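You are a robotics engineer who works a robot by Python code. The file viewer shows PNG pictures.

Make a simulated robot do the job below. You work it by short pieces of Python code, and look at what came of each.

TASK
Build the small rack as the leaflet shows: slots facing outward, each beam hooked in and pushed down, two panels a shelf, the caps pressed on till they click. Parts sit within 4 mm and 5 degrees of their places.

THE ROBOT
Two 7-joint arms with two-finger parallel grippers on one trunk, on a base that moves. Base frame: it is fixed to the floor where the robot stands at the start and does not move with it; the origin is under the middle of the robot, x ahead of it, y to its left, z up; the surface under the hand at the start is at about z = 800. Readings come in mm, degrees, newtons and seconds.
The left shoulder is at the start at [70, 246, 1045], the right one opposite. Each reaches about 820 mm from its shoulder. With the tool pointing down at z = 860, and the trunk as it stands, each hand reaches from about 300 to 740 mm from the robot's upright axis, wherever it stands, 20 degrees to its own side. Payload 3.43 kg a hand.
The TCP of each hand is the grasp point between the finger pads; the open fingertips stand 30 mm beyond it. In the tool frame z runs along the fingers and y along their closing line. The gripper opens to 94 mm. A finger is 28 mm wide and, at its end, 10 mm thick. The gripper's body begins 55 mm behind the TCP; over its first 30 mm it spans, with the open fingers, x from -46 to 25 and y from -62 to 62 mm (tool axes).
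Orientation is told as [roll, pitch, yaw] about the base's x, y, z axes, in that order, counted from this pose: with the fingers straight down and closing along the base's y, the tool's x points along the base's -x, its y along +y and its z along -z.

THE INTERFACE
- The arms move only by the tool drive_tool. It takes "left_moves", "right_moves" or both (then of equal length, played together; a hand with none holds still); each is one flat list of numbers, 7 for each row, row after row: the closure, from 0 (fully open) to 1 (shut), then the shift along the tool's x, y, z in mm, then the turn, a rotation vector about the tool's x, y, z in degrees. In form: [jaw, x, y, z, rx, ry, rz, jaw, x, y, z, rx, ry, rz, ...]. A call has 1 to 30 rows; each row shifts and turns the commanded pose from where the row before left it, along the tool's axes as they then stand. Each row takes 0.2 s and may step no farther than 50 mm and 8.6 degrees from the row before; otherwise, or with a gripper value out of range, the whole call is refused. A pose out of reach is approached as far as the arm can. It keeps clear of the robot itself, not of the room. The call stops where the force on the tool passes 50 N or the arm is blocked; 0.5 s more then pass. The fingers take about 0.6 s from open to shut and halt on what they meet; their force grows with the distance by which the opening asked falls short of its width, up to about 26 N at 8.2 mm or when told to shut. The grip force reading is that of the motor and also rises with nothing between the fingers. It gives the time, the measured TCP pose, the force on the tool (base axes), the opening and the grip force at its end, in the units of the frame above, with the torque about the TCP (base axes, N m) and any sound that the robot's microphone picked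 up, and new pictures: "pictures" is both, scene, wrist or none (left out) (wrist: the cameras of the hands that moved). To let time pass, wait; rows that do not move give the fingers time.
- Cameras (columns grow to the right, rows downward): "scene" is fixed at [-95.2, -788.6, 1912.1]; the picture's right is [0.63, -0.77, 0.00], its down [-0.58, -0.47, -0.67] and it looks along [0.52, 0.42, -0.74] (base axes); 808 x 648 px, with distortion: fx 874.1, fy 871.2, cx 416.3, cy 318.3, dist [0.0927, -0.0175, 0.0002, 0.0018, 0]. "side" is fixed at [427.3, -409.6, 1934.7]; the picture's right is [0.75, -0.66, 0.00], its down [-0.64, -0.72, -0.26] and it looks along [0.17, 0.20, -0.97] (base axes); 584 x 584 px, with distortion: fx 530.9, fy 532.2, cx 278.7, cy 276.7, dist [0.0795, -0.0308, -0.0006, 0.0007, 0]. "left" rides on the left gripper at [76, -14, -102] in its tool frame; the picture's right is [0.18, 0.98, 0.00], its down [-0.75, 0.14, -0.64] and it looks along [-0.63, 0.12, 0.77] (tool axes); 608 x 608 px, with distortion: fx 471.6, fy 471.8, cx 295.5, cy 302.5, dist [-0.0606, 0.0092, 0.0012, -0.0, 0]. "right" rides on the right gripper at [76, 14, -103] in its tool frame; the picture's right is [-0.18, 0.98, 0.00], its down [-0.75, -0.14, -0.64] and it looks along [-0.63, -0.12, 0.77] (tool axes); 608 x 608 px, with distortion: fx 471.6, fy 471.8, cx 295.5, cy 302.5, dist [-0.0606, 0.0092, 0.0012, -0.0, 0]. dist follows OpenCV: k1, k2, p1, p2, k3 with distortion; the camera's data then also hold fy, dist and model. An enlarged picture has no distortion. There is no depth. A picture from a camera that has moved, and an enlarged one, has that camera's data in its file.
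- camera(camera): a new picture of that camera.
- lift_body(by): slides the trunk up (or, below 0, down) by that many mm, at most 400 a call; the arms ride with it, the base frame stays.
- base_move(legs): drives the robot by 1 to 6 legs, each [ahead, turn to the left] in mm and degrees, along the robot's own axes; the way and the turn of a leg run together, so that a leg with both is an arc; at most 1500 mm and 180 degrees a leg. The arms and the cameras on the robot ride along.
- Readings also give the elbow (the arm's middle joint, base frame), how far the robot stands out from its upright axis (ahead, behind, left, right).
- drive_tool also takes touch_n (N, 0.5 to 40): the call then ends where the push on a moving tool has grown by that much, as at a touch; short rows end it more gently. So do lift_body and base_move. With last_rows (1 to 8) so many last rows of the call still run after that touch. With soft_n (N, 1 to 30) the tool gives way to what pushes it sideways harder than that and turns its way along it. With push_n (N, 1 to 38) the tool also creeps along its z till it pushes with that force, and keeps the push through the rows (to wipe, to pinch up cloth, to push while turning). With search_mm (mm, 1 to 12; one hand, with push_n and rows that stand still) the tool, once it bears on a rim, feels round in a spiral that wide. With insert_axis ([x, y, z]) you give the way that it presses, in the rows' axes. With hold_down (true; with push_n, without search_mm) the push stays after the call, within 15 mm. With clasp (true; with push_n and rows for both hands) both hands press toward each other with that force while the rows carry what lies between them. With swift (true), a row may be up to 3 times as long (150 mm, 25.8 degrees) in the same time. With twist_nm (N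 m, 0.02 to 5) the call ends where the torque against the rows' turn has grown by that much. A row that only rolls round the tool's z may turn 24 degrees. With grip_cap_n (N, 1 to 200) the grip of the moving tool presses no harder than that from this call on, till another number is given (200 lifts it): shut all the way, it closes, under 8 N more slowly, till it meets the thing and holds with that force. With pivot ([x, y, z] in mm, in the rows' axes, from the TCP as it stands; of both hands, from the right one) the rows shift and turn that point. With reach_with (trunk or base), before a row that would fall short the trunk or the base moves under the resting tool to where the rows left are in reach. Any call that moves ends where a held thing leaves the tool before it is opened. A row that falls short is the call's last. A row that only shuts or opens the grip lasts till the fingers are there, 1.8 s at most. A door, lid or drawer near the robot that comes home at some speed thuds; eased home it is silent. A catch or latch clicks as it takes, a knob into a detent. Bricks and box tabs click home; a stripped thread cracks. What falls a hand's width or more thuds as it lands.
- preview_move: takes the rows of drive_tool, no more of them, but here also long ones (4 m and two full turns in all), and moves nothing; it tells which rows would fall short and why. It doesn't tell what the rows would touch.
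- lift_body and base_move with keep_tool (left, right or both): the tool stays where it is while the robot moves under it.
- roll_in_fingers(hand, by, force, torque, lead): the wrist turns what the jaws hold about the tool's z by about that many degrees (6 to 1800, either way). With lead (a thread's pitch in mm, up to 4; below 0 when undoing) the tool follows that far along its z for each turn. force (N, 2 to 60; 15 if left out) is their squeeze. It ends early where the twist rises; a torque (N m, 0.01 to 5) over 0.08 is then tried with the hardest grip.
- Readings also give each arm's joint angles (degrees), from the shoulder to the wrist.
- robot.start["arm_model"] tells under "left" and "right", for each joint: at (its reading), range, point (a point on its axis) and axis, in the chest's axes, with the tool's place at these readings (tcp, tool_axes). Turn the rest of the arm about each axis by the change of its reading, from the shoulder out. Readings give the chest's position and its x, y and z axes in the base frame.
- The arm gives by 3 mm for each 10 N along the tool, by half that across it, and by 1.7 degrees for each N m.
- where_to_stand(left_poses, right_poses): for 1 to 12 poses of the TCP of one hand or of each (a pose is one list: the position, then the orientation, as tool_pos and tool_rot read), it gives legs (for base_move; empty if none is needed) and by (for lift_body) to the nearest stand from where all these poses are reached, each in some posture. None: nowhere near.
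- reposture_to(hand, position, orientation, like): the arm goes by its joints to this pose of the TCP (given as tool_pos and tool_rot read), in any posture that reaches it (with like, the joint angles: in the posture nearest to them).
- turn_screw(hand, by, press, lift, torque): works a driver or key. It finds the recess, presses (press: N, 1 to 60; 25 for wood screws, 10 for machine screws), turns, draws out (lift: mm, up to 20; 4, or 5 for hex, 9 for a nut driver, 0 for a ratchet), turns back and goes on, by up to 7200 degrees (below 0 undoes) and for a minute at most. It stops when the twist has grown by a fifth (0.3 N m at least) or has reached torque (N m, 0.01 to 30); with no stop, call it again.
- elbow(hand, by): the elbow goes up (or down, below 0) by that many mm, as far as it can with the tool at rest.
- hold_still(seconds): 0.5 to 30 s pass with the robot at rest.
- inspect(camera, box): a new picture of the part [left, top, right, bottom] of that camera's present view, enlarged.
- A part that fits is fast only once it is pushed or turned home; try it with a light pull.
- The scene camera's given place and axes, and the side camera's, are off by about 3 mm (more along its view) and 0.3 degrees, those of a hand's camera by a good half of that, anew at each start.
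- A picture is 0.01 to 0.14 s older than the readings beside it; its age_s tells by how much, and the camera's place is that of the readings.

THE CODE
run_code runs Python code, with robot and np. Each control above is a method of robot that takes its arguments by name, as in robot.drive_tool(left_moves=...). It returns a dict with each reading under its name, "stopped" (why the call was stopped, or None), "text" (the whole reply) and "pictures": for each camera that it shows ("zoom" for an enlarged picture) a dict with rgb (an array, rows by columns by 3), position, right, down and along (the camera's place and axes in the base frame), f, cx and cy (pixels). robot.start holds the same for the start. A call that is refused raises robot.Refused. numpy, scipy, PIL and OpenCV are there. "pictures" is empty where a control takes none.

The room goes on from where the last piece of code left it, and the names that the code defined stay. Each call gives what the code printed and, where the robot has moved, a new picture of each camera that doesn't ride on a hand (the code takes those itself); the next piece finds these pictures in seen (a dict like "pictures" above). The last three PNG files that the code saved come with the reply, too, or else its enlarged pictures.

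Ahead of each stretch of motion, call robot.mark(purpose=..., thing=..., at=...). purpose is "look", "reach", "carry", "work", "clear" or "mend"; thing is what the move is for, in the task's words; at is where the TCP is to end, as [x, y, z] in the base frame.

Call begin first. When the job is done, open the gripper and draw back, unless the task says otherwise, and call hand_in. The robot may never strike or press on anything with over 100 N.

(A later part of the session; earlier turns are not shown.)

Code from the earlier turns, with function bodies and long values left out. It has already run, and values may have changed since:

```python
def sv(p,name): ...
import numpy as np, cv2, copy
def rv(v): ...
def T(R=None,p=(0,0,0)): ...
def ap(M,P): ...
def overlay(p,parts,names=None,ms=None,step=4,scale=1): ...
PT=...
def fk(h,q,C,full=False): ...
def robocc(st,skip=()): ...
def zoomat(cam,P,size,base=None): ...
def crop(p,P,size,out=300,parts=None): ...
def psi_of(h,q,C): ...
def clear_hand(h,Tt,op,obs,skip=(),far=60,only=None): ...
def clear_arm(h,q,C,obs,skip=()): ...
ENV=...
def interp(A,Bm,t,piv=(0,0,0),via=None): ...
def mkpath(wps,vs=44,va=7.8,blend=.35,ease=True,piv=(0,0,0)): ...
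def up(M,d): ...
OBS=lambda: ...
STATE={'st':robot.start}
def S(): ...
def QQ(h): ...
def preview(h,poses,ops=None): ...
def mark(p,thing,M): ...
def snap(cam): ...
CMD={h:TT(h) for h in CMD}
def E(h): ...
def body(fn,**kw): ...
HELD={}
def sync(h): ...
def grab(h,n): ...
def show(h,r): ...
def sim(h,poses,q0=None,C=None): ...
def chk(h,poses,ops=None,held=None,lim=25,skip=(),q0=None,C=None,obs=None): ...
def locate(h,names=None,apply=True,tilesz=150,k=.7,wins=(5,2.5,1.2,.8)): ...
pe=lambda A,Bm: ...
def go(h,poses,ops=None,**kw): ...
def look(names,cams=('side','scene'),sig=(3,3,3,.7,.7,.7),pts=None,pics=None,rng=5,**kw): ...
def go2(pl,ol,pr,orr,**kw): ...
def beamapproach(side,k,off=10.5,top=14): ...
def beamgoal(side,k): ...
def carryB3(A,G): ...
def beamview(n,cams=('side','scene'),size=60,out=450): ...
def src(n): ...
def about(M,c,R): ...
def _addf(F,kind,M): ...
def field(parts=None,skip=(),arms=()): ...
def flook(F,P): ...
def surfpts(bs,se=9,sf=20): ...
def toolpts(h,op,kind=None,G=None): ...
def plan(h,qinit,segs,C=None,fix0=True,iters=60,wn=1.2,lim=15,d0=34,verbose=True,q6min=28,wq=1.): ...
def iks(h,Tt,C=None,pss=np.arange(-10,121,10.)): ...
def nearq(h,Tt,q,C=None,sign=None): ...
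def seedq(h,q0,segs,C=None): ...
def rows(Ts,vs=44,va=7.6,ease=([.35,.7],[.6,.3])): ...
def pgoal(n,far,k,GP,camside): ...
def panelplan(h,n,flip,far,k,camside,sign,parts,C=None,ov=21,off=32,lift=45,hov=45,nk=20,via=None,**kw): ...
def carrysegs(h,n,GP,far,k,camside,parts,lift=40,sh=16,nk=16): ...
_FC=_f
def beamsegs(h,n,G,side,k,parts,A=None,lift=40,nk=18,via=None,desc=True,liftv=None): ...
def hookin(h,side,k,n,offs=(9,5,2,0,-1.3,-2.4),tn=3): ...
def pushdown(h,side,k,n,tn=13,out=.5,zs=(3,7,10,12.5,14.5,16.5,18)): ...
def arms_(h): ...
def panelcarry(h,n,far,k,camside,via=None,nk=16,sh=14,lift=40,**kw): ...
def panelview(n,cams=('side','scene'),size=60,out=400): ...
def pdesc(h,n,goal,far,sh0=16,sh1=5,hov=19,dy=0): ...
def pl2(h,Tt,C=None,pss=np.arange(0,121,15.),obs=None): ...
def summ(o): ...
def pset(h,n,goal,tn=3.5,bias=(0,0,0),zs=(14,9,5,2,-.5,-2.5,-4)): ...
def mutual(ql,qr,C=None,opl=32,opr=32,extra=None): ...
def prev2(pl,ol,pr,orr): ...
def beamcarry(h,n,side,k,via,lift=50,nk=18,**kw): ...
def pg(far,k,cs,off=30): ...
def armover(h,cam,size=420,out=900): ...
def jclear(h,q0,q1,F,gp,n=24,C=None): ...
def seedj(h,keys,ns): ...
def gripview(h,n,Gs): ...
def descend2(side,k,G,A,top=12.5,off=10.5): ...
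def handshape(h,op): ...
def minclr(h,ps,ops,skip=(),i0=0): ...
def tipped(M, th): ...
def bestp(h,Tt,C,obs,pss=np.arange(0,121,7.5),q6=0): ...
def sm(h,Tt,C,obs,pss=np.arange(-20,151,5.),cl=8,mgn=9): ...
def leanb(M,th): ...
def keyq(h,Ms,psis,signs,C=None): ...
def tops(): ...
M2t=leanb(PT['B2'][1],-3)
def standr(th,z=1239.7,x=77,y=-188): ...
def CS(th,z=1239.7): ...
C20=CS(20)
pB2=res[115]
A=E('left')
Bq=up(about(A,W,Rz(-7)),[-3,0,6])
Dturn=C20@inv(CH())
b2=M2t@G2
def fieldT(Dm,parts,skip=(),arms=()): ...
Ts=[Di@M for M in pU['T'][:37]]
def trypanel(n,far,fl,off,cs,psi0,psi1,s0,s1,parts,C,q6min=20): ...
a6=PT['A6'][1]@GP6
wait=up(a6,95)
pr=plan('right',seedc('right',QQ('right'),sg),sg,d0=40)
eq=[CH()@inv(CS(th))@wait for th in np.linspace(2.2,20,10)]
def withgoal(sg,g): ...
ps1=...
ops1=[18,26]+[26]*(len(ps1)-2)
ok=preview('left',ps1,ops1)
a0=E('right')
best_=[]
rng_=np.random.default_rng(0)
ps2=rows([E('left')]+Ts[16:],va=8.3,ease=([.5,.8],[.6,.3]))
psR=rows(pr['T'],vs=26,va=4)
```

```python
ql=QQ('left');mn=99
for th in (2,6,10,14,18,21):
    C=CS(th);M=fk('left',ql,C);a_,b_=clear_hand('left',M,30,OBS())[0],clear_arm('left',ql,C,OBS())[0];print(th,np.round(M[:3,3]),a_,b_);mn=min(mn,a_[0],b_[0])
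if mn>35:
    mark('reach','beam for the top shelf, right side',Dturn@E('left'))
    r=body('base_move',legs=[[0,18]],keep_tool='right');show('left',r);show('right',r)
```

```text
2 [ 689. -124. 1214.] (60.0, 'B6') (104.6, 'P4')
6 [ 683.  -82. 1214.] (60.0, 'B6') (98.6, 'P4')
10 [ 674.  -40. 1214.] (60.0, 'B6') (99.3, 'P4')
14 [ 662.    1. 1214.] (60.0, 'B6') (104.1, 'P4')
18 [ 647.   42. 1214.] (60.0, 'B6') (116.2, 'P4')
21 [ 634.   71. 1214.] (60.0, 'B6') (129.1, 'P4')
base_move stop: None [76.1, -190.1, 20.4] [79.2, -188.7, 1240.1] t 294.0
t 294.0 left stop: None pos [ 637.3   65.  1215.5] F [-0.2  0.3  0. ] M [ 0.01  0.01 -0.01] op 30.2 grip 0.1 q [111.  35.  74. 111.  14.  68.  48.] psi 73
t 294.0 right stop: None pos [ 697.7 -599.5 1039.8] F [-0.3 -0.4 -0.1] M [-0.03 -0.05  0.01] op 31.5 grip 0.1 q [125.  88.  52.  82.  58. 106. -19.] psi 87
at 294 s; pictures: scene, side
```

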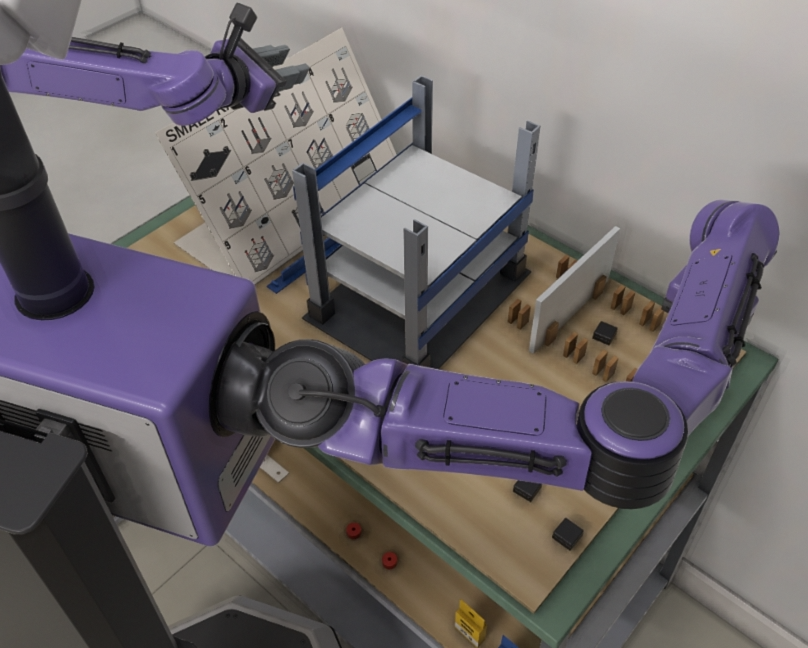

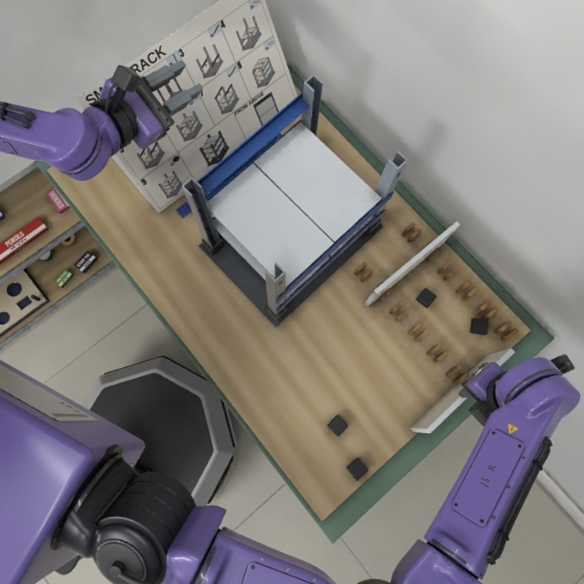

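```python
ENV0=dict(ENV)
ENV['leaf']=(ENV['leaf'][0],up(ENV0['leaf'][1],[0,-4,0]));_FC.clear()
F2=field(PT);gp=toolpts('left',28)
pre2=up(b2,[-8,-5,38])
sg=[dict(n=8,goal=up(b2,[-16,-10,85]),F=F2,g=gp,start=E('left')),dict(n=1,goal=pre2,F=F2,g=gp,free=False)]
p=plan('left',seedc('left',QQ('left'),sg),sg,d0=40);p['T'][0]=E('left');pshow(p)
ps=rows(p['T'],vs=42,ease=([.35,.7],[.7,.45,.25]));chk('left',ps,28,lim=30)
for t in (0,.5,1):print(clear_hand('left',interp(pre2,b2,t),28,{k:v for k,v in OBS().items()})[:5])
preview('left',ps,28)
```

```text
plan cost 7 it 4 clr 27 arm 50 marg (32.8, 'q4@0') null 0 len 7.2 q [111.  35.  74. 111.  14.  68.  48.] [72. 23. 73. 79. -3. 43. 76.]
[ 643.   66. 1181.] [ 0.9  0.1 -0.4] [ 0.4 -0.3  0.9] [107.  35.  73. 110.  13.  66.  51.] [60. 50.]
[ 649.   68. 1148.] [ 0.9  0.1 -0.4] [ 0.4 -0.3  0.9] [103.  35.  73. 108.  11.  63.  54.] [48. 50.]
[ 653.   69. 1115.] [ 0.9  0.1 -0.4] [ 0.4 -0.2  0.9] [ 99.  34.  73. 106.  10.  61.  57.] [41. 50.]
[ 657.   70. 1081.] [ 0.9  0.1 -0.5] [ 0.5 -0.2  0.9] [ 95.  33.  73. 103.   9.  58.  60.] [36. 50.]
[ 660.   69. 1047.] [ 0.9  0.  -0.5] [ 0.5 -0.1  0.9] [ 91.  32.  73. 100.   8.  55.  63.] [34. 50.]
[ 662.   67. 1012.] [ 0.9  0.  -0.5] [ 0.5 -0.1  0.9] [87. 31. 73. 97.  6. 53. 66.] [33. 50.]
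[664.  62. 976.] [ 0.8  0.  -0.5] [ 0.5 -0.1  0.8] [83. 29. 73. 93.  4. 51. 68.] [31. 50.]
[668.  58. 936.] [ 0.8  0.  -0.5] [ 0.5 -0.1  0.8] [78. 26. 73. 88.  1. 48. 72.] [27. 50.]
[676.  63. 889.] [ 0.8  0.  -0.5] [ 0.5 -0.1  0.8] [72. 23. 73. 79. -3. 43. 76.] [99. 50.]
rows 11 margin (33.3, 'q4@0') maxstep 5 min|q6| 43
  hand-gus 25.6@10; hand-B2 26.0@10; hand-B4 26.2@7
  q first [109.8  35.4  73.7 110.7  13.5  66.8  48.8] last [71.8 22.7 73.1 79.  -3.5 42.8 75.7] psi [74, 75, 76, 78, 79, 80, 81, 82, 83, 84, 84]
[(25.6, 'gus'), (26.0, 'B2'), (31.8, 'leaf'), (32.1, 'B3'), (34.9, 'B4')]
[(10.9, 'B2'), (18.9, 'gus'), (20.5, 'leaf'), (28.5, 'table'), (31.8, 'foot')]
[(5.5, 'gus'), (8.3, 'B2'), (9.1, 'leaf'), (9.5, 'table'), (14.9, 'foot')]
preview: every row is in reach
at 294 s; pictures: scene, side
```

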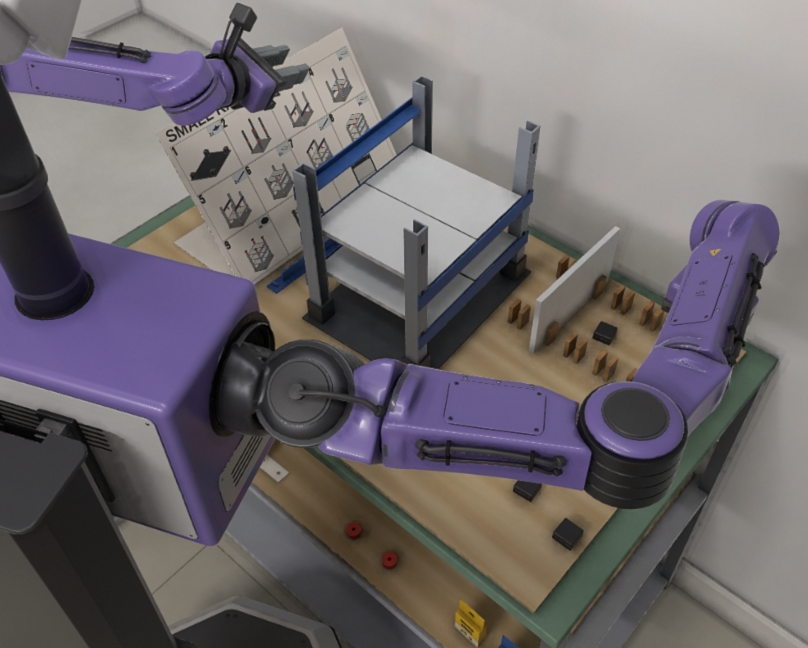

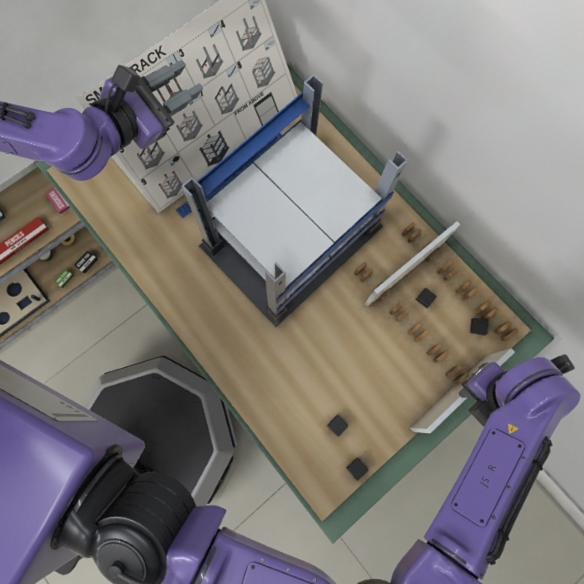

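```python
mark('reach','beam for the top shelf, right side',b2)
r=go('left',ps,28)
Tm=locate('left');print(pe(E('left'),b2))
b=STATE['hand'];sv(overlay(b,PT,scale=2),'a.png')
```

```text
t 296.7 left stop: None pos [675.6  61.7 890.1] F [ 0.4 -0.7  0.6] M [ 0.01  0.03 -0.03] op 28.2 grip 0.1 q [72. 22. 72. 79. -4. 43. 77.] psi 83
   err [-0.1 -0.9  1. ] [-0.08 -0.21  0.11]
base:567/0.25 B2:897/0.18 B3:321/0.14 A1:41/0.19
seen-tracked [ 1.44 -1.87  2.3 ] [0.51 0.19 0.01] seen-read [ 1.49 -1.45  1.82] [ 0.55  0.29 -0.04]
[-7.05 -6.8  40.17] [0.32 0.02 0.06]
at 297 s; pictures: scene, side, z.png, a.png
```

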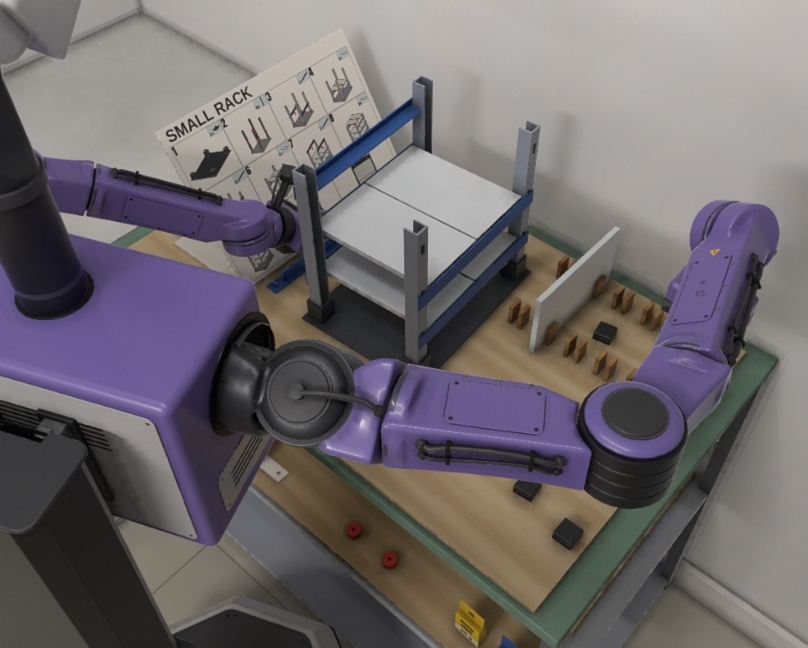

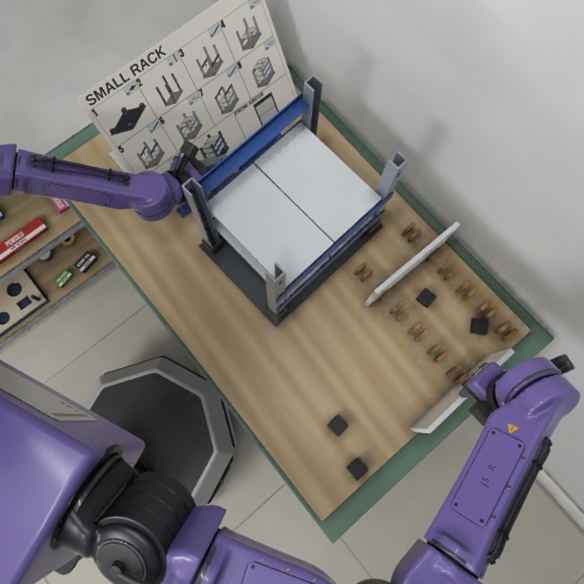

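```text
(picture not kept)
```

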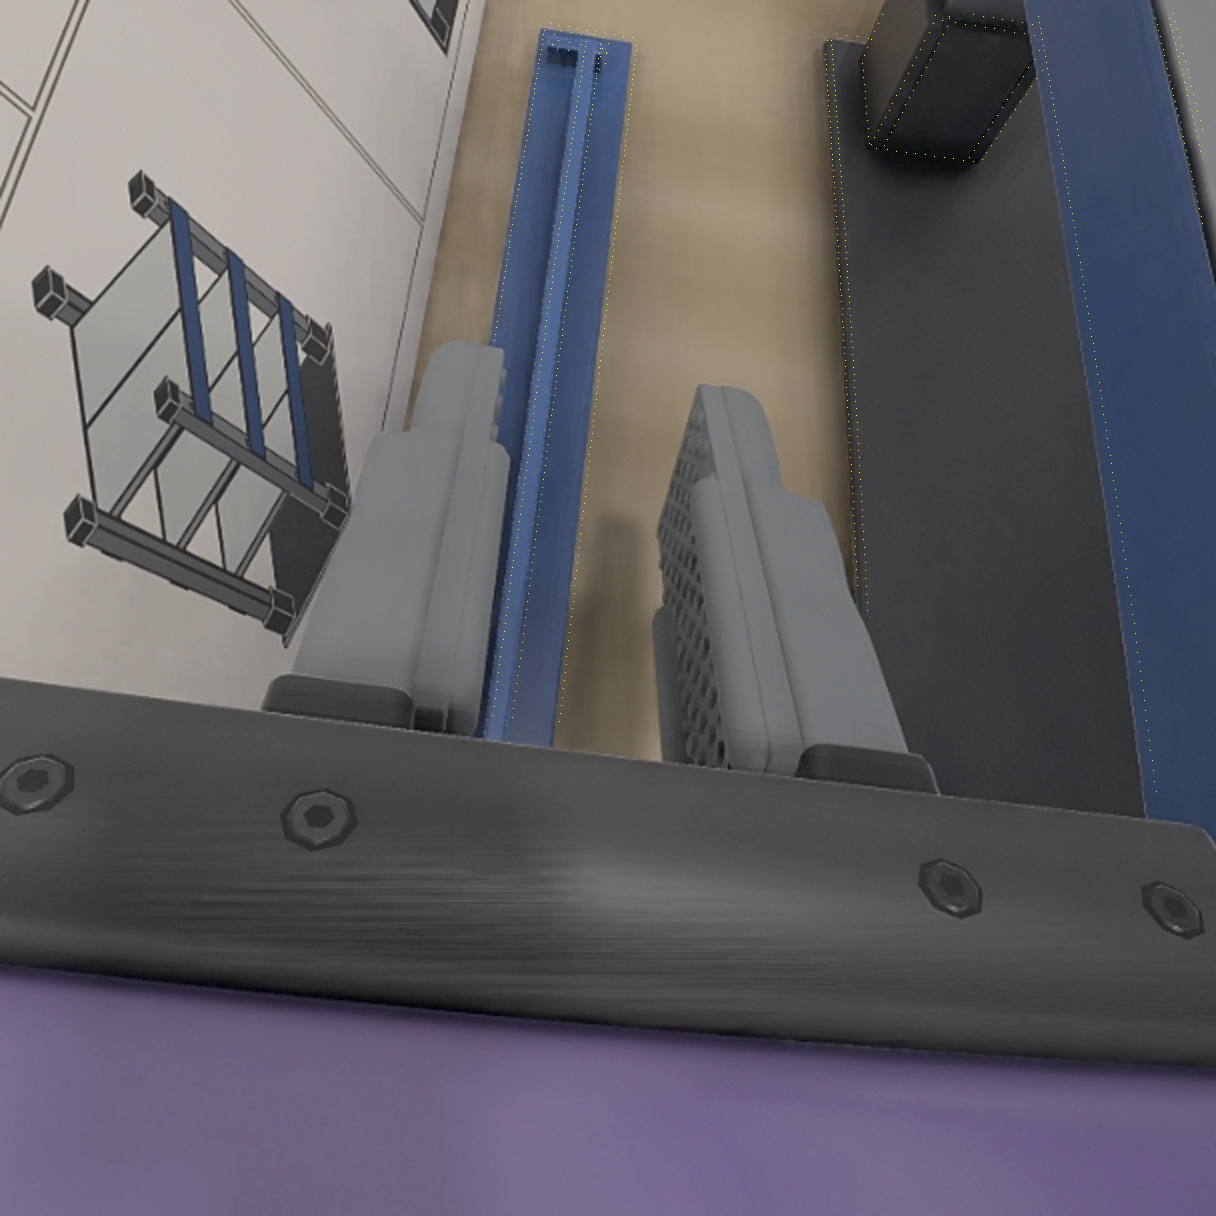

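```python
P=ap(PT['B2'][1],[-140,-3,0]);z=zoomat('left',P,45);z['occ']=robocc(S());im1=crop(z,P,50,500);im2=crop(z,P,50,500,PT)
ps=mkpath([E('left'),up(b2,[-3,-2,18]),up(b2,1)],vs=15,blend=.3,ease=([.5],[.6,.3]))
print([np.round(pe(P_,b2)[0] if False else P_[:3,3]-b2[:3,3],1) for P_ in ps])
r=go('left',ps,24,touch_n=6)
Tm=locate('left');print(pe(E('left'),b2))
b=STATE['hand'];sv(np.hstack([im1,im2,cv2.resize(overlay(b,PT),(500,500))]),'a.png')
```

```text
[array([-6. , -5.6, 34.5]), array([-3.9, -3.1, 23. ]), array([-1.8, -1.2, 11.5]), array([-0.6, -0.4,  4.5]), array([0., 0., 1.])]
t 298.7 left stop: None pos [682.5  68.2 849. ] F [ 0.1 -0.3 -1.1] M [ 0.   -0.02 -0.02] op 24.1 grip 0.0 q [67. 19. 73. 70. -7. 37. 81.] psi 84
   err [-1.2  0.6 -3.1] [-0.32  0.11  0.09]
base:463/0.27 B2:914/0.11
seen-tracked [-0.65 -0.6  -2.95] [-0.24 -0.07 -0.01] seen-read [ 0.56 -1.2   0.11] [ 0.08 -0.19 -0.1 ]
[-0.46 -0.42 -1.07] [-0.17 -0.05 -0.01]
at 299 s; pictures: scene, side, z.png, a.png
```

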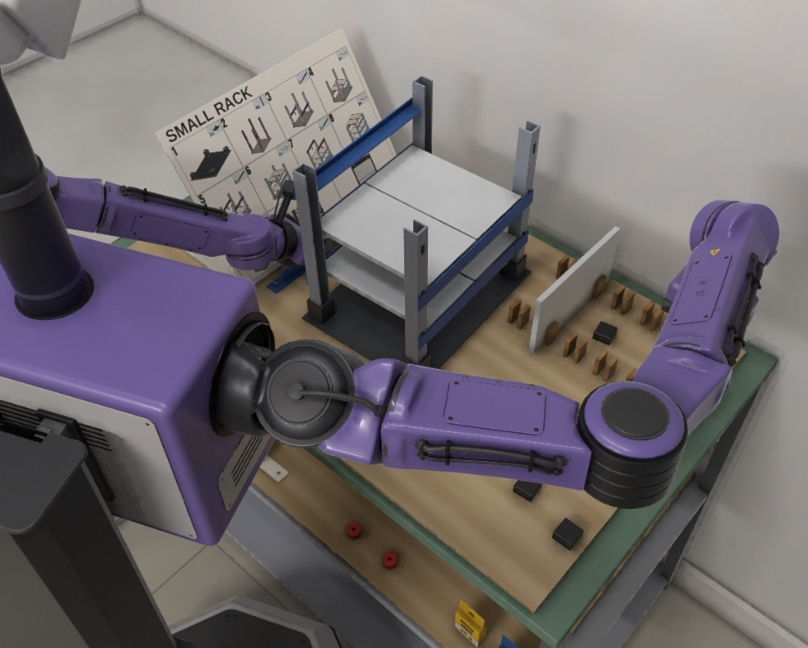

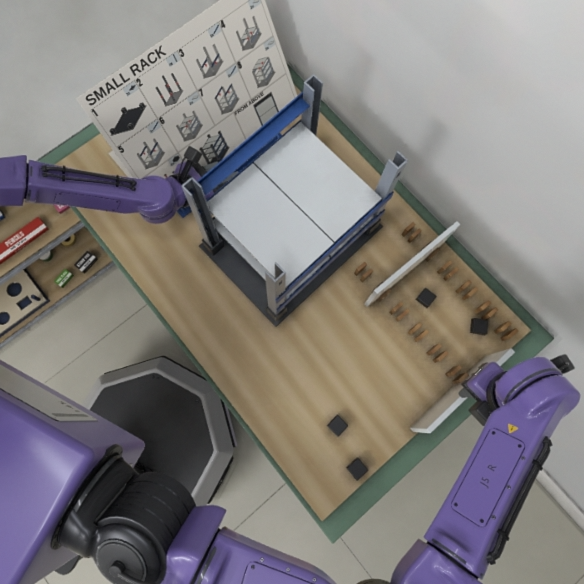

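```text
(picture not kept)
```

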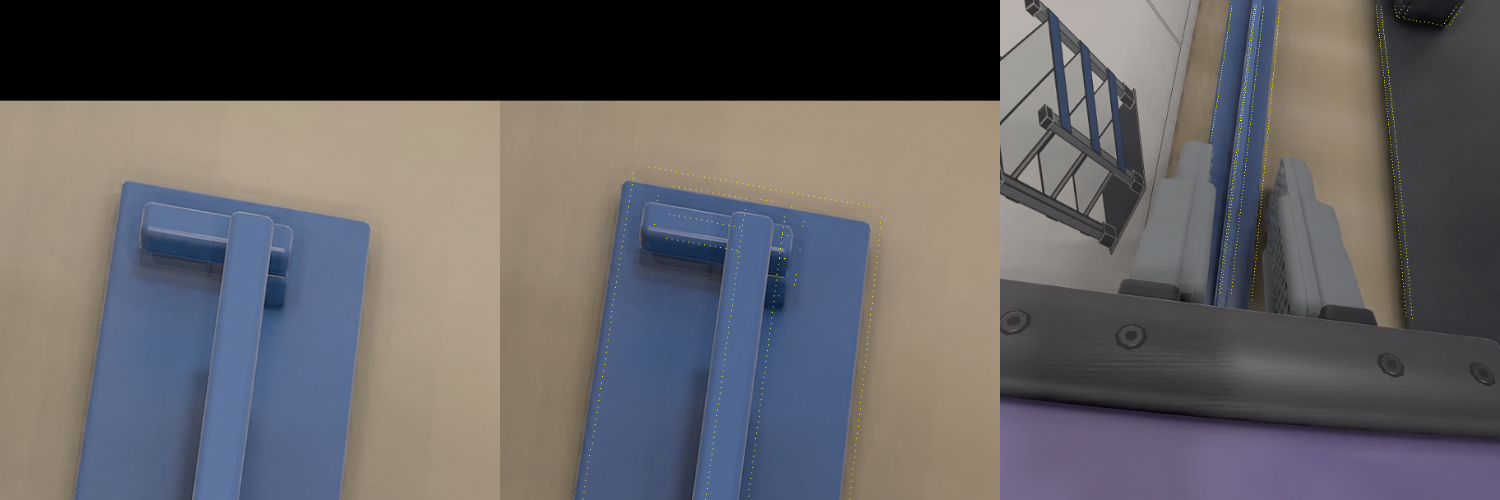

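```python
r=go('left',[up(b2,[0,0,1.2])]*2,[16,0])
CMD['left']=b2.copy()
PT['B2']=('beam',M2t);grab('left','B2')
G=HELD['left'][1]
segs=beamsegs('left','B2',G,'R',2,PT,liftv=[0,-6,50],nk=18)
F=field(PT,skip=['B2'],arms=arms_('right'))
for s in segs:s['F']=F
Qi=pB2['Q'].copy();Qi+= (QQ('left')-Qi[0])*np.linspace(1,.7,len(Qi))[:,None]
p=plan('left',Qi,segs,q6min=15);p['T'][0]=E('left');pshow(p,2)
ps=rows(p['T'][:22],ease=([.15,.3,.5,.75],[.6,.3]))
chk('left',ps,0);preview('left',ps,0)
sv(snap('left'),'a.png')
```

```text
t 299.3 left stop: None pos [683.3  68.6 850.2] F [-0.3  0.1 -0.7] M [ 0.    0.03 -0.01] op 2.9 grip 26.0 q [68. 19. 73. 70. -7. 37. 81.] psi 84
   err [-0.4  1.  -2.1] [-0.3   0.31 -0.01]
plan cost 18 it 11 clr 21 arm 25 marg (17.7, 'q2@22') null 3 len 15.3 q [68. 19. 73. 70. -7. 37. 81.] [ 43.  -5. 120.  78. -11.  20. 125.]
[684.  65. 876.] [ 0.8  0.  -0.5] [ 0.5 -0.1  0.8] [71. 21. 72. 75. -4. 40. 78.] [99. 50.]
[688.  61. 929.] [ 0.8 -0.  -0.5] [ 0.5 -0.   0.8] [76. 24. 73. 81.  2. 42. 75.] [30. 50.]
[701.  61. 993.] [ 0.9 -0.1 -0.5] [0.5 0.1 0.9] [79. 27. 78. 85.  7. 40. 78.] [31. 50.]
[ 712.   60. 1061.] [ 0.9 -0.1 -0.4] [0.4 0.3 0.8] [81. 30. 85. 88. 13. 37. 82.] [31. 50.]
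[ 719.   52. 1126.] [ 0.9 -0.2 -0.3] [0.4 0.5 0.8] [83. 31. 91. 89. 18. 35. 87.] [31. 50.]
[ 723.   21. 1171.] [ 0.9 -0.3 -0.2] [0.4 0.7 0.7] [82. 28. 97. 89. 20. 34. 93.] [22. 50.]
[ 722.  -35. 1186.] [ 0.9 -0.3 -0.2] [0.4 0.8 0.5] [ 77.  22. 103.  89.  16.  35. 102.] [28. 50.]
[ 715.  -98. 1189.] [ 0.9 -0.4 -0.1] [0.4 0.8 0.4] [ 70.  14. 109.  87.  11.  35. 109.] [34. 50.]
[ 704. -159. 1187.] [ 0.9 -0.5 -0.1] [0.5 0.9 0.2] [ 63.   6. 113.  86.   5.  34. 116.] [42. 27.]
[ 693. -209. 1180.] [ 0.9 -0.5 -0. ] [0.5 0.9 0. ] [ 56.  -2. 117.  83.  -2.  32. 121.] [36. 28.]
[ 689. -224. 1161.] [ 0.9 -0.5 -0. ] [ 0.5  0.9 -0. ] [ 52.  -5. 118.  82.  -6.  29. 123.] [99. 29.]
rows 18 margin (18.6, 'q2@17') maxstep 6 min|q6| 29
  part-table 6.3@0; hand-gus 10.6@0; hand-leaf 12.9@0; hand-P1 14.9@17; hand-table 16.6@0; part-leaf 19.0@0; part-B6 19.7@9; part-gus 21.2@0; part-foot 21.8@0; part-P1 23.6@17; part-P2 23.7@17
  q first [68.4 19.4 72.8 71.2 -6.2 38.2 79.8] last [ 52.   -4.4 117.8  81.8  -6.9  29.2 124.6] psi [84, 82, 84, 88, 93, 100, 109, 121, 135]
preview: every row is in reach
at 299 s; pictures: scene, side, a.png
```

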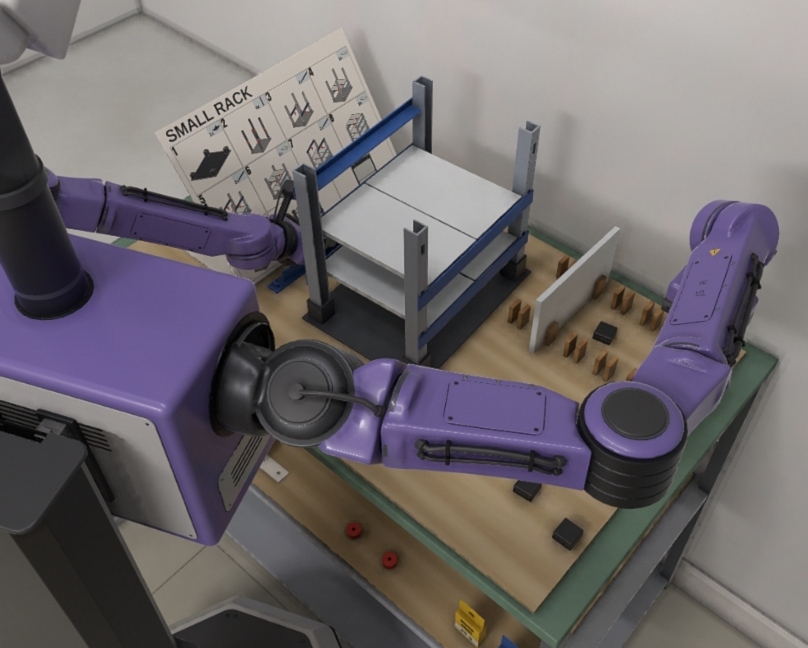

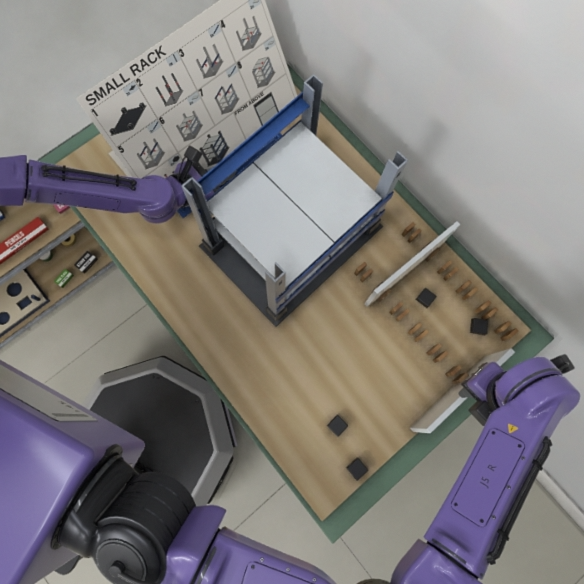

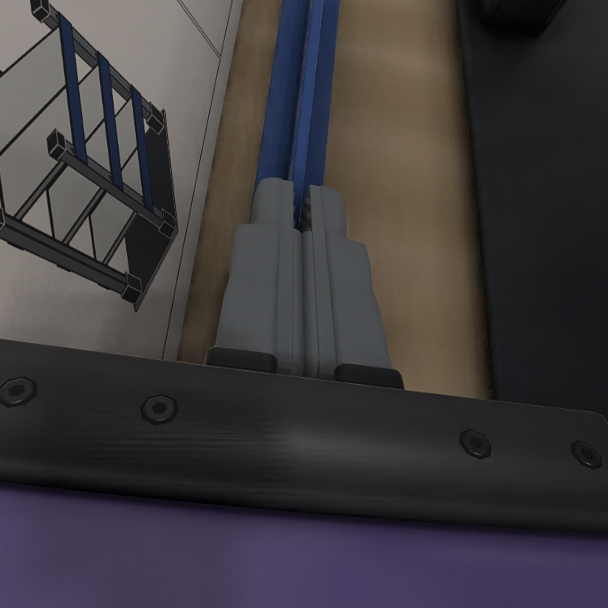

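```python
mark('carry','beam for the top shelf, right side',ps[-1])
r=go('left',ps,0); sync('left')
hi,md,pre=beamapproach('R',2)
look('B2',sig=(4,4,4,2,1.5,1.5),rng=6);print('vs hi',pe(PT['B2'][1],hi));beamview('B2')
G=HELD['left'][1]
ps,pre=descend2('R',2,G,PT['B2'][1])
chk('left',ps,0);print(minclr('left',ps,0));preview('left',ps,0)
gl=beamgoal('R',2);qs,m=sim('left',ps);chk('left',[up(gl,11.5)@G,gl@G],0,q0=qs[-1])
```

```text
t 303.4 left stop: None pos [ 689.4 -222.1 1164.1] F [ 0.2  0.1 -1.4] M [-0.02  0.02 -0.03] op 2.9 grip 26.2 q [ 51.  -5. 119.  82.  -6.  29. 123.] psi 138
   err [-0.   1.5  3.1] [-0.05 -0.09  0.14]
B2 moved [ 2.23 -2.17  5.39] [-0.42  0.    0.32] sd  [0.15 0.1  0.19 0.27 0.06 0.03]  scene:1104/0.08 side:788/0.13 alts [(75.0, 0.0), (75.0, 0.0), (62.9, 1.6), (62.2, 1.4), (60.3, 1.3), (44.6, 5.3)]
vs hi [ 2.25 -1.61  6.54] [-0.44 -0.04  0.38]
rows 5 margin (18.1, 'q2@4') maxstep 4 min|q6| 20
  part-P1 3.1@2; part-P2 3.4@2; hand-P1 12.2@0; hand-B6 23.7@4
  q first [ 50.2  -4.8 118.6  81.5  -6.7  28.3 122.8] last [ 42.5  -4.9 119.5  77.6 -10.8  19.5 124.2] psi [139, 139, 142, 144, 144]
(3.1, 'P1', 2)
preview: every row is in reach
rows 2 margin (19.6, 'q2@1') maxstep 2 min|q6| 18
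  part-P1 0.1@0; part-P2 0.2@0; hand-B6 13.2@0; arm-P4 16.3@0; hand-A3 21.6@1; hand-P1 22.8@0
  q first [ 42.9  -3.  119.2  78.9  -9.5  19.4 124.4] last [ 41.5  -3.4 119.6  77.8 -10.3  17.6 124.6] psi [143, 144]
at 303 s; pictures: scene, side, z.png, a.png
```

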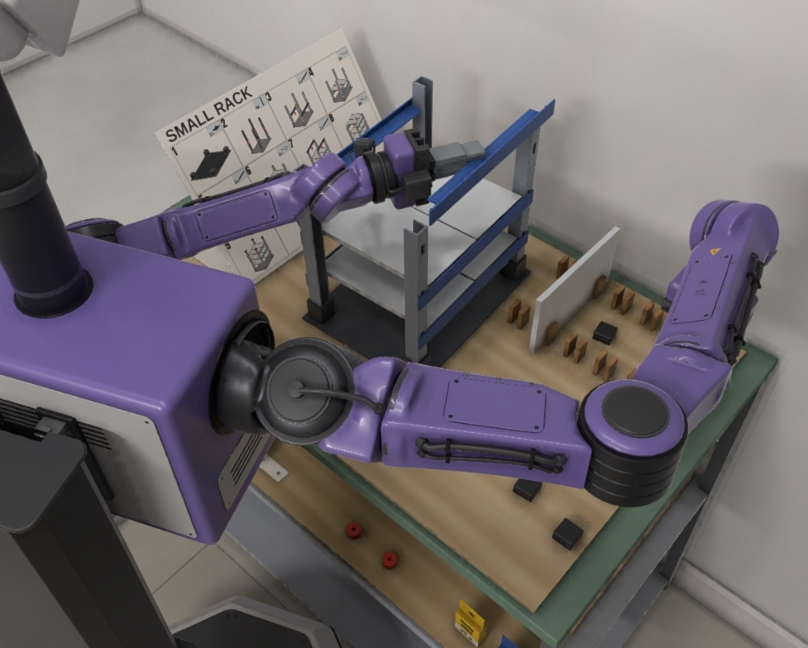

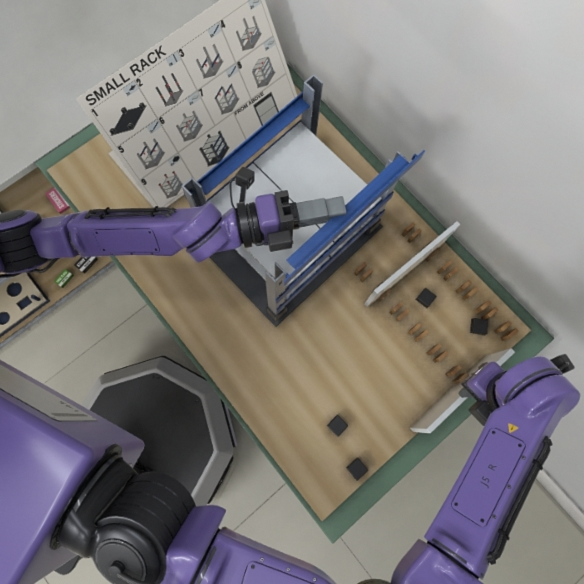

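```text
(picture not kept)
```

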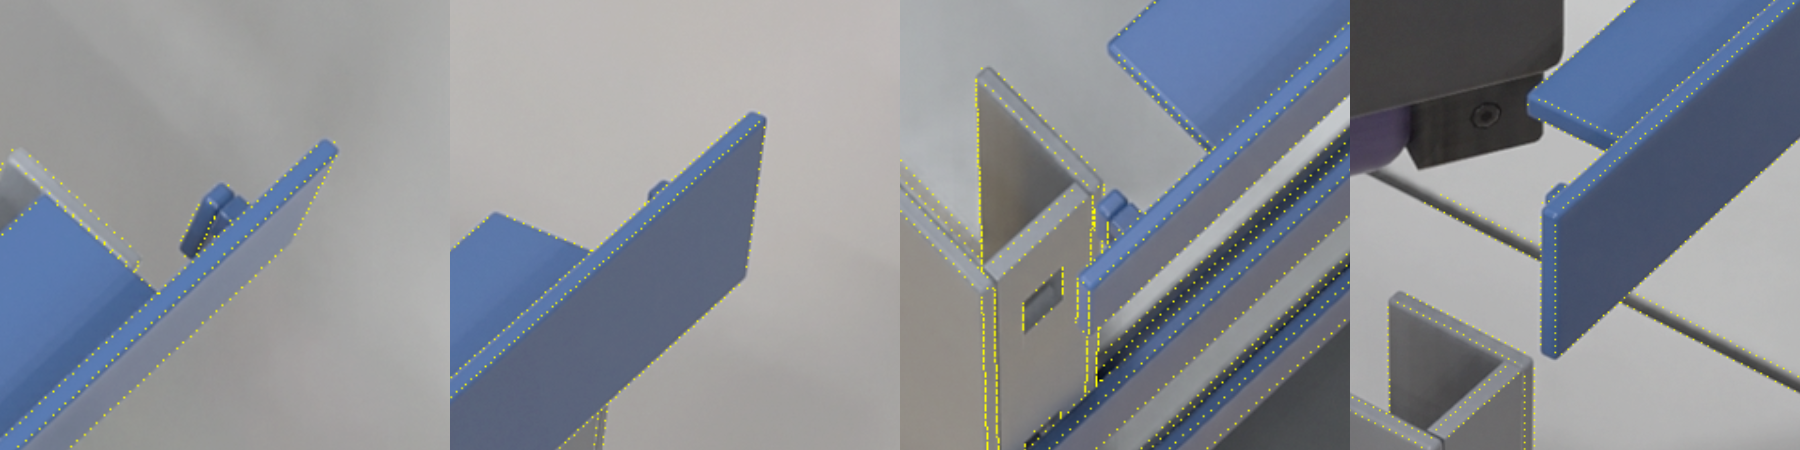

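```python
mark('carry','beam for the top shelf, right side',ps[-1])
r=go('left',ps,0,touch_n=5); sync('left')
look('B2',sig=(3,3,3,1.5,1,1),rng=4);print('vs pre',pe(PT['B2'][1],pre));beamview('B2')
```

```text
t 306.7 left stop: None pos [ 687.1 -215.2 1090.4] F [-0.5 -0.1 -1.1] M [ 0.06  0.02 -0.01] op 2.9 grip 26.4 q [ 42.  -4. 120.  78. -10.  19. 124.] psi 145
   err [-0.2  2.5 -0.5] [-0.36  0.09 -0.04]
B2 moved [ 0.96  0.78 -2.36] [-0.22  0.07 -0.14] sd  [0.16 0.12 0.23 0.28 0.07 0.04]  scene:1049/0.08 side:756/0.15 alts [(70.5, 0.0), (70.3, 0.1), (70.3, 0.1), (70.2, 0.1), (70.2, 0.1), (70.1, 0.1)]
vs pre [ 0.91  1.47 -2.44] [-0.34  0.1  -0.15]
at 307 s; pictures: scene, side, z.png, a.png
```

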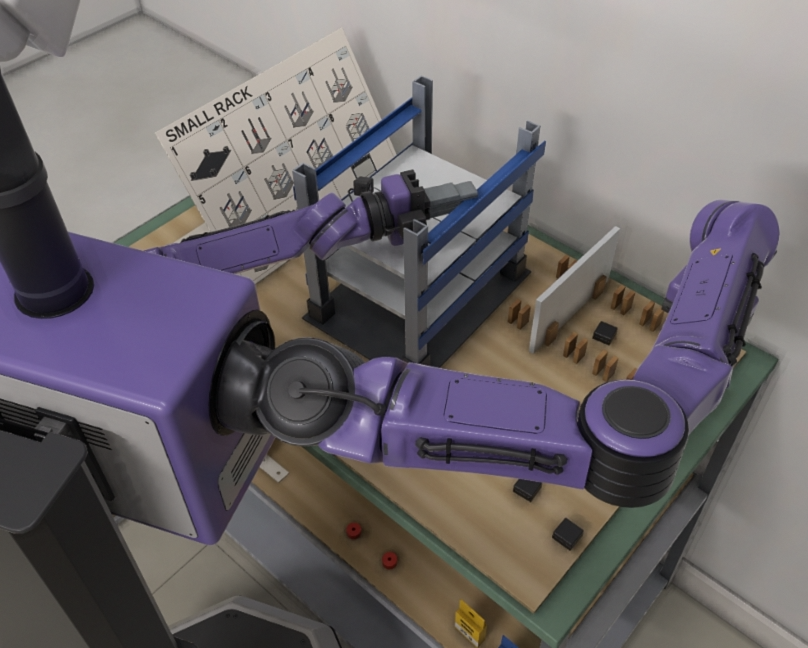

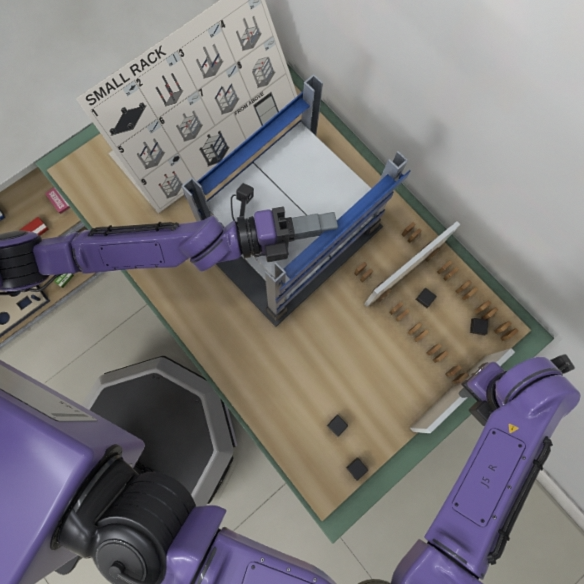

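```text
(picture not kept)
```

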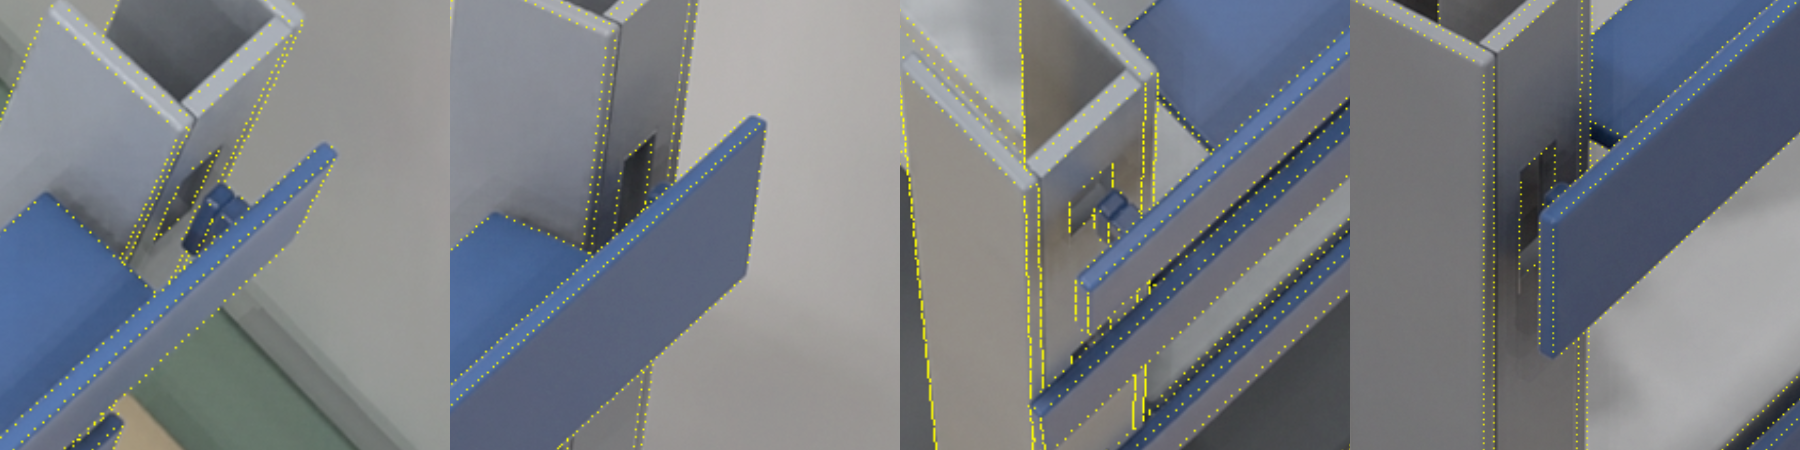

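```python
r=hookin('left','R',2,'B2',offs=(9.2,8,5,2,0,-1.2,-2.0))
```

```text
t 308.4 left stop: None pos [ 684.9 -205.1 1095. ] F [-0.8 -1.3 -1.5] M [ 0.01  0.01 -0.01] op 2.9 grip 26.3 q [ 43.  -2. 120.  80.  -9.  20. 123.] psi 143
   err [-0.9  1.   1.6] [-0.12 -0.24 -0.08]
B2 moved [-1.42 -1.32  0.84] [ 0.09 -0.22 -0.1 ] sd  [0.2  0.13 0.25 0.28 0.09 0.04]  scene:970/0.03 side:697/0.11 alts [(65.8, 0.0), (65.8, 0.0), (65.7, 0.1), (65.7, 0.1), (65.6, 0.1), (65.6, 0.1)]
vs ins [-1.49  0.68  0.84] [ 0.09 -0.22 -0.1 ]
at 308 s; pictures: scene, side, z.png, a.png
```

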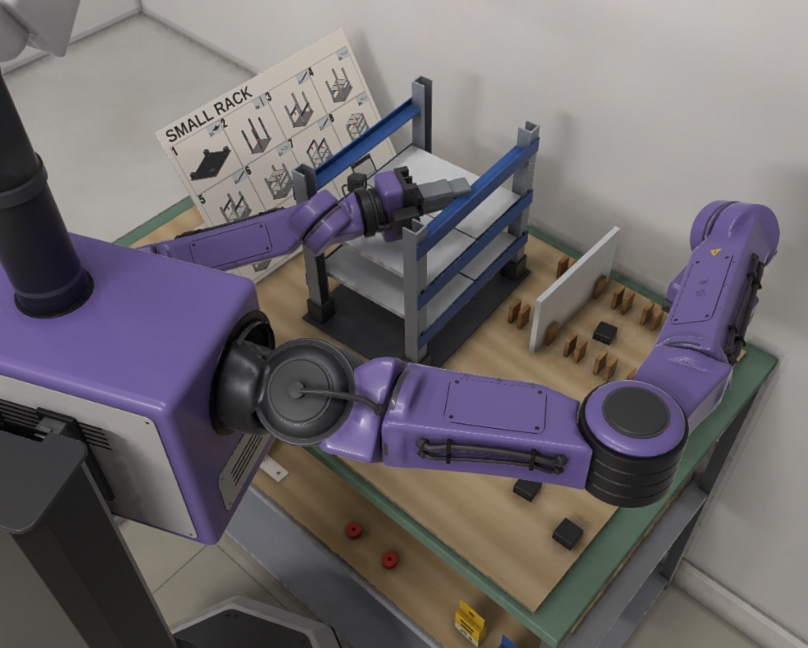

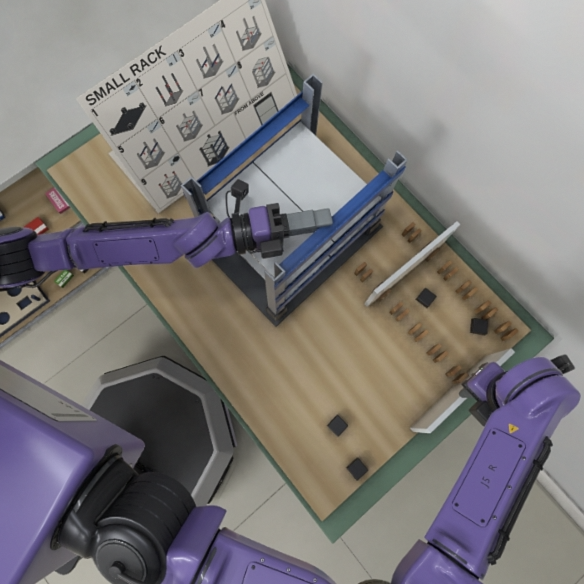

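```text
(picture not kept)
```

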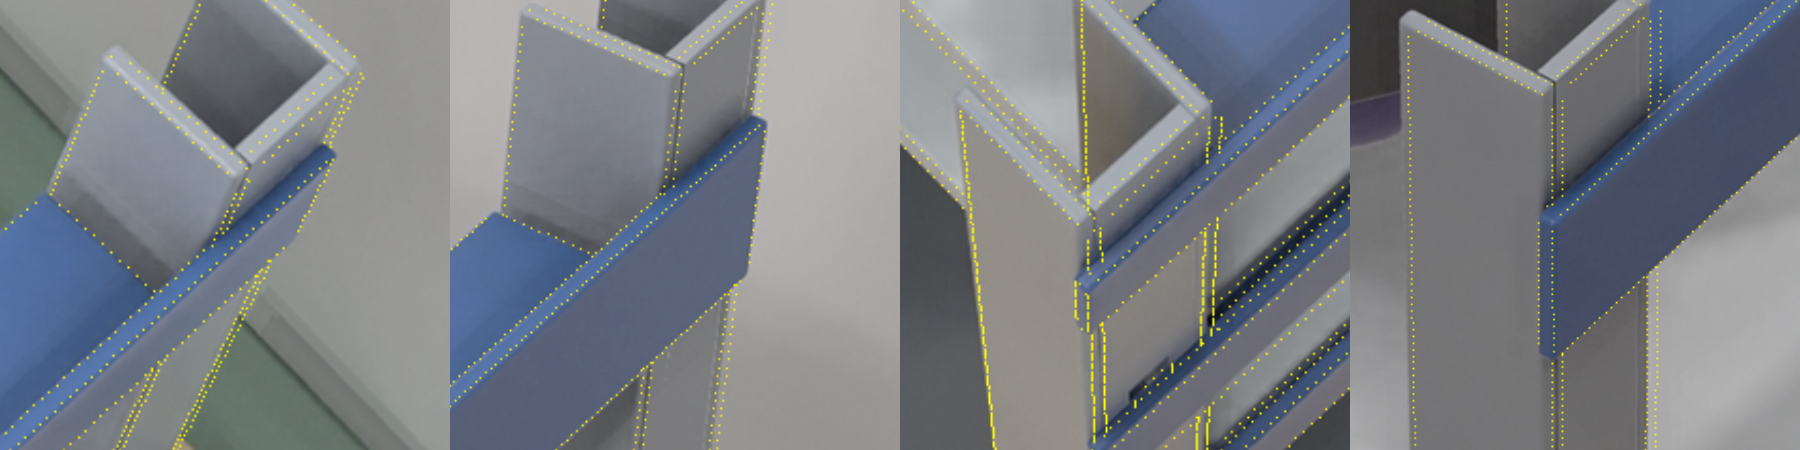

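```python
r=pushdown('left','R',2,'B2',tn=12)
```

```text
t 310.7 left stop: stopped in row 7 (left hand): the force on the tool changed by as much as was asked; the commanded pose now lies on the row's line, as far along as the tool got pos [ 687.8 -207.5 1081.4] F [ 0.7 -0.2  3.2] M [-0.14 -0.05 -0.02] op 2.9 grip 25.9 q [ 41.  -3. 121.  78.  -9.  17. 123.] psi 145
   >> stopped in row 7 (left hand): the force on the tool changed by as much as was asked; the commanded pose now lies on the row's line, as far along as the tool got
   err [ 0.6 -0.9  6.8] [-0.95 -0.25 -0.28]
B2 moved [-0.12  1.   -0.42] [-0.47  0.2   0.16] sd  [0.2  0.13 0.26 0.28 0.09 0.04]  scene:978/0.04 side:702/0.12 alts [(65.6, 0.0), (65.3, 0.0), (64.5, 0.5), (64.4, 0.5), (64.2, 0.5), (64.1, 0.4)]
vs goal [0.28 0.24 0.64] [-1.43 -0.05 -0.13]
at 311 s; pictures: scene, side, z.png, a.png
```

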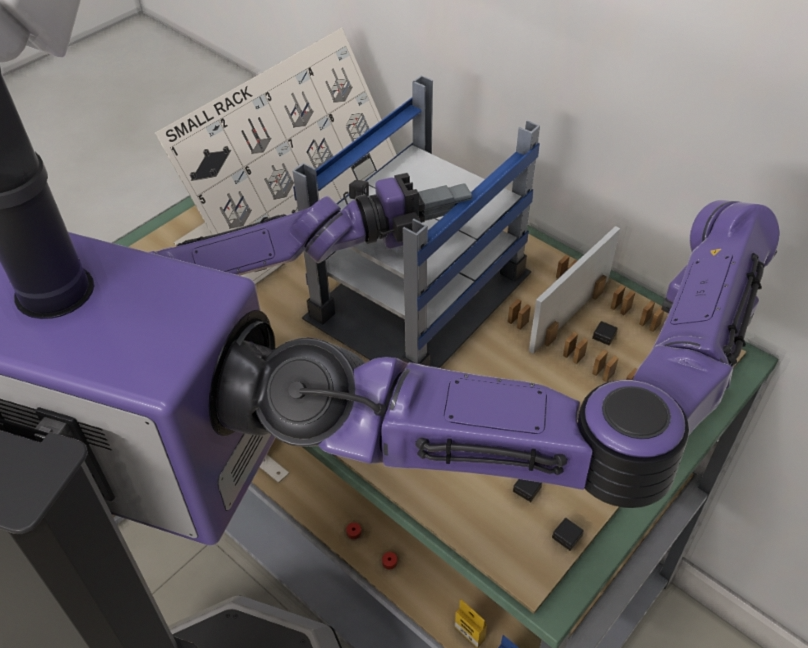

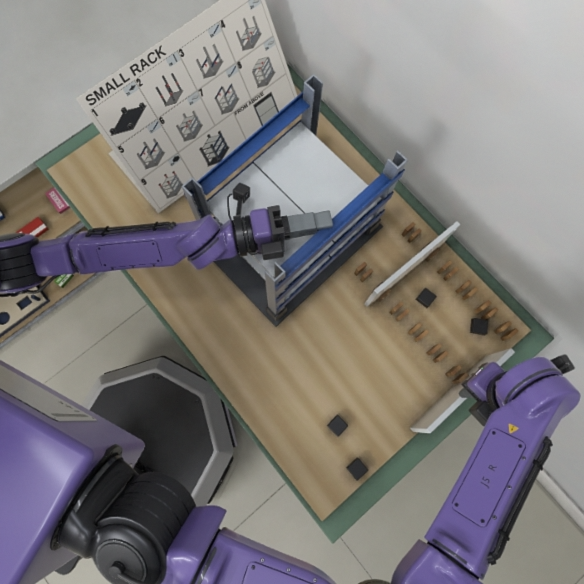

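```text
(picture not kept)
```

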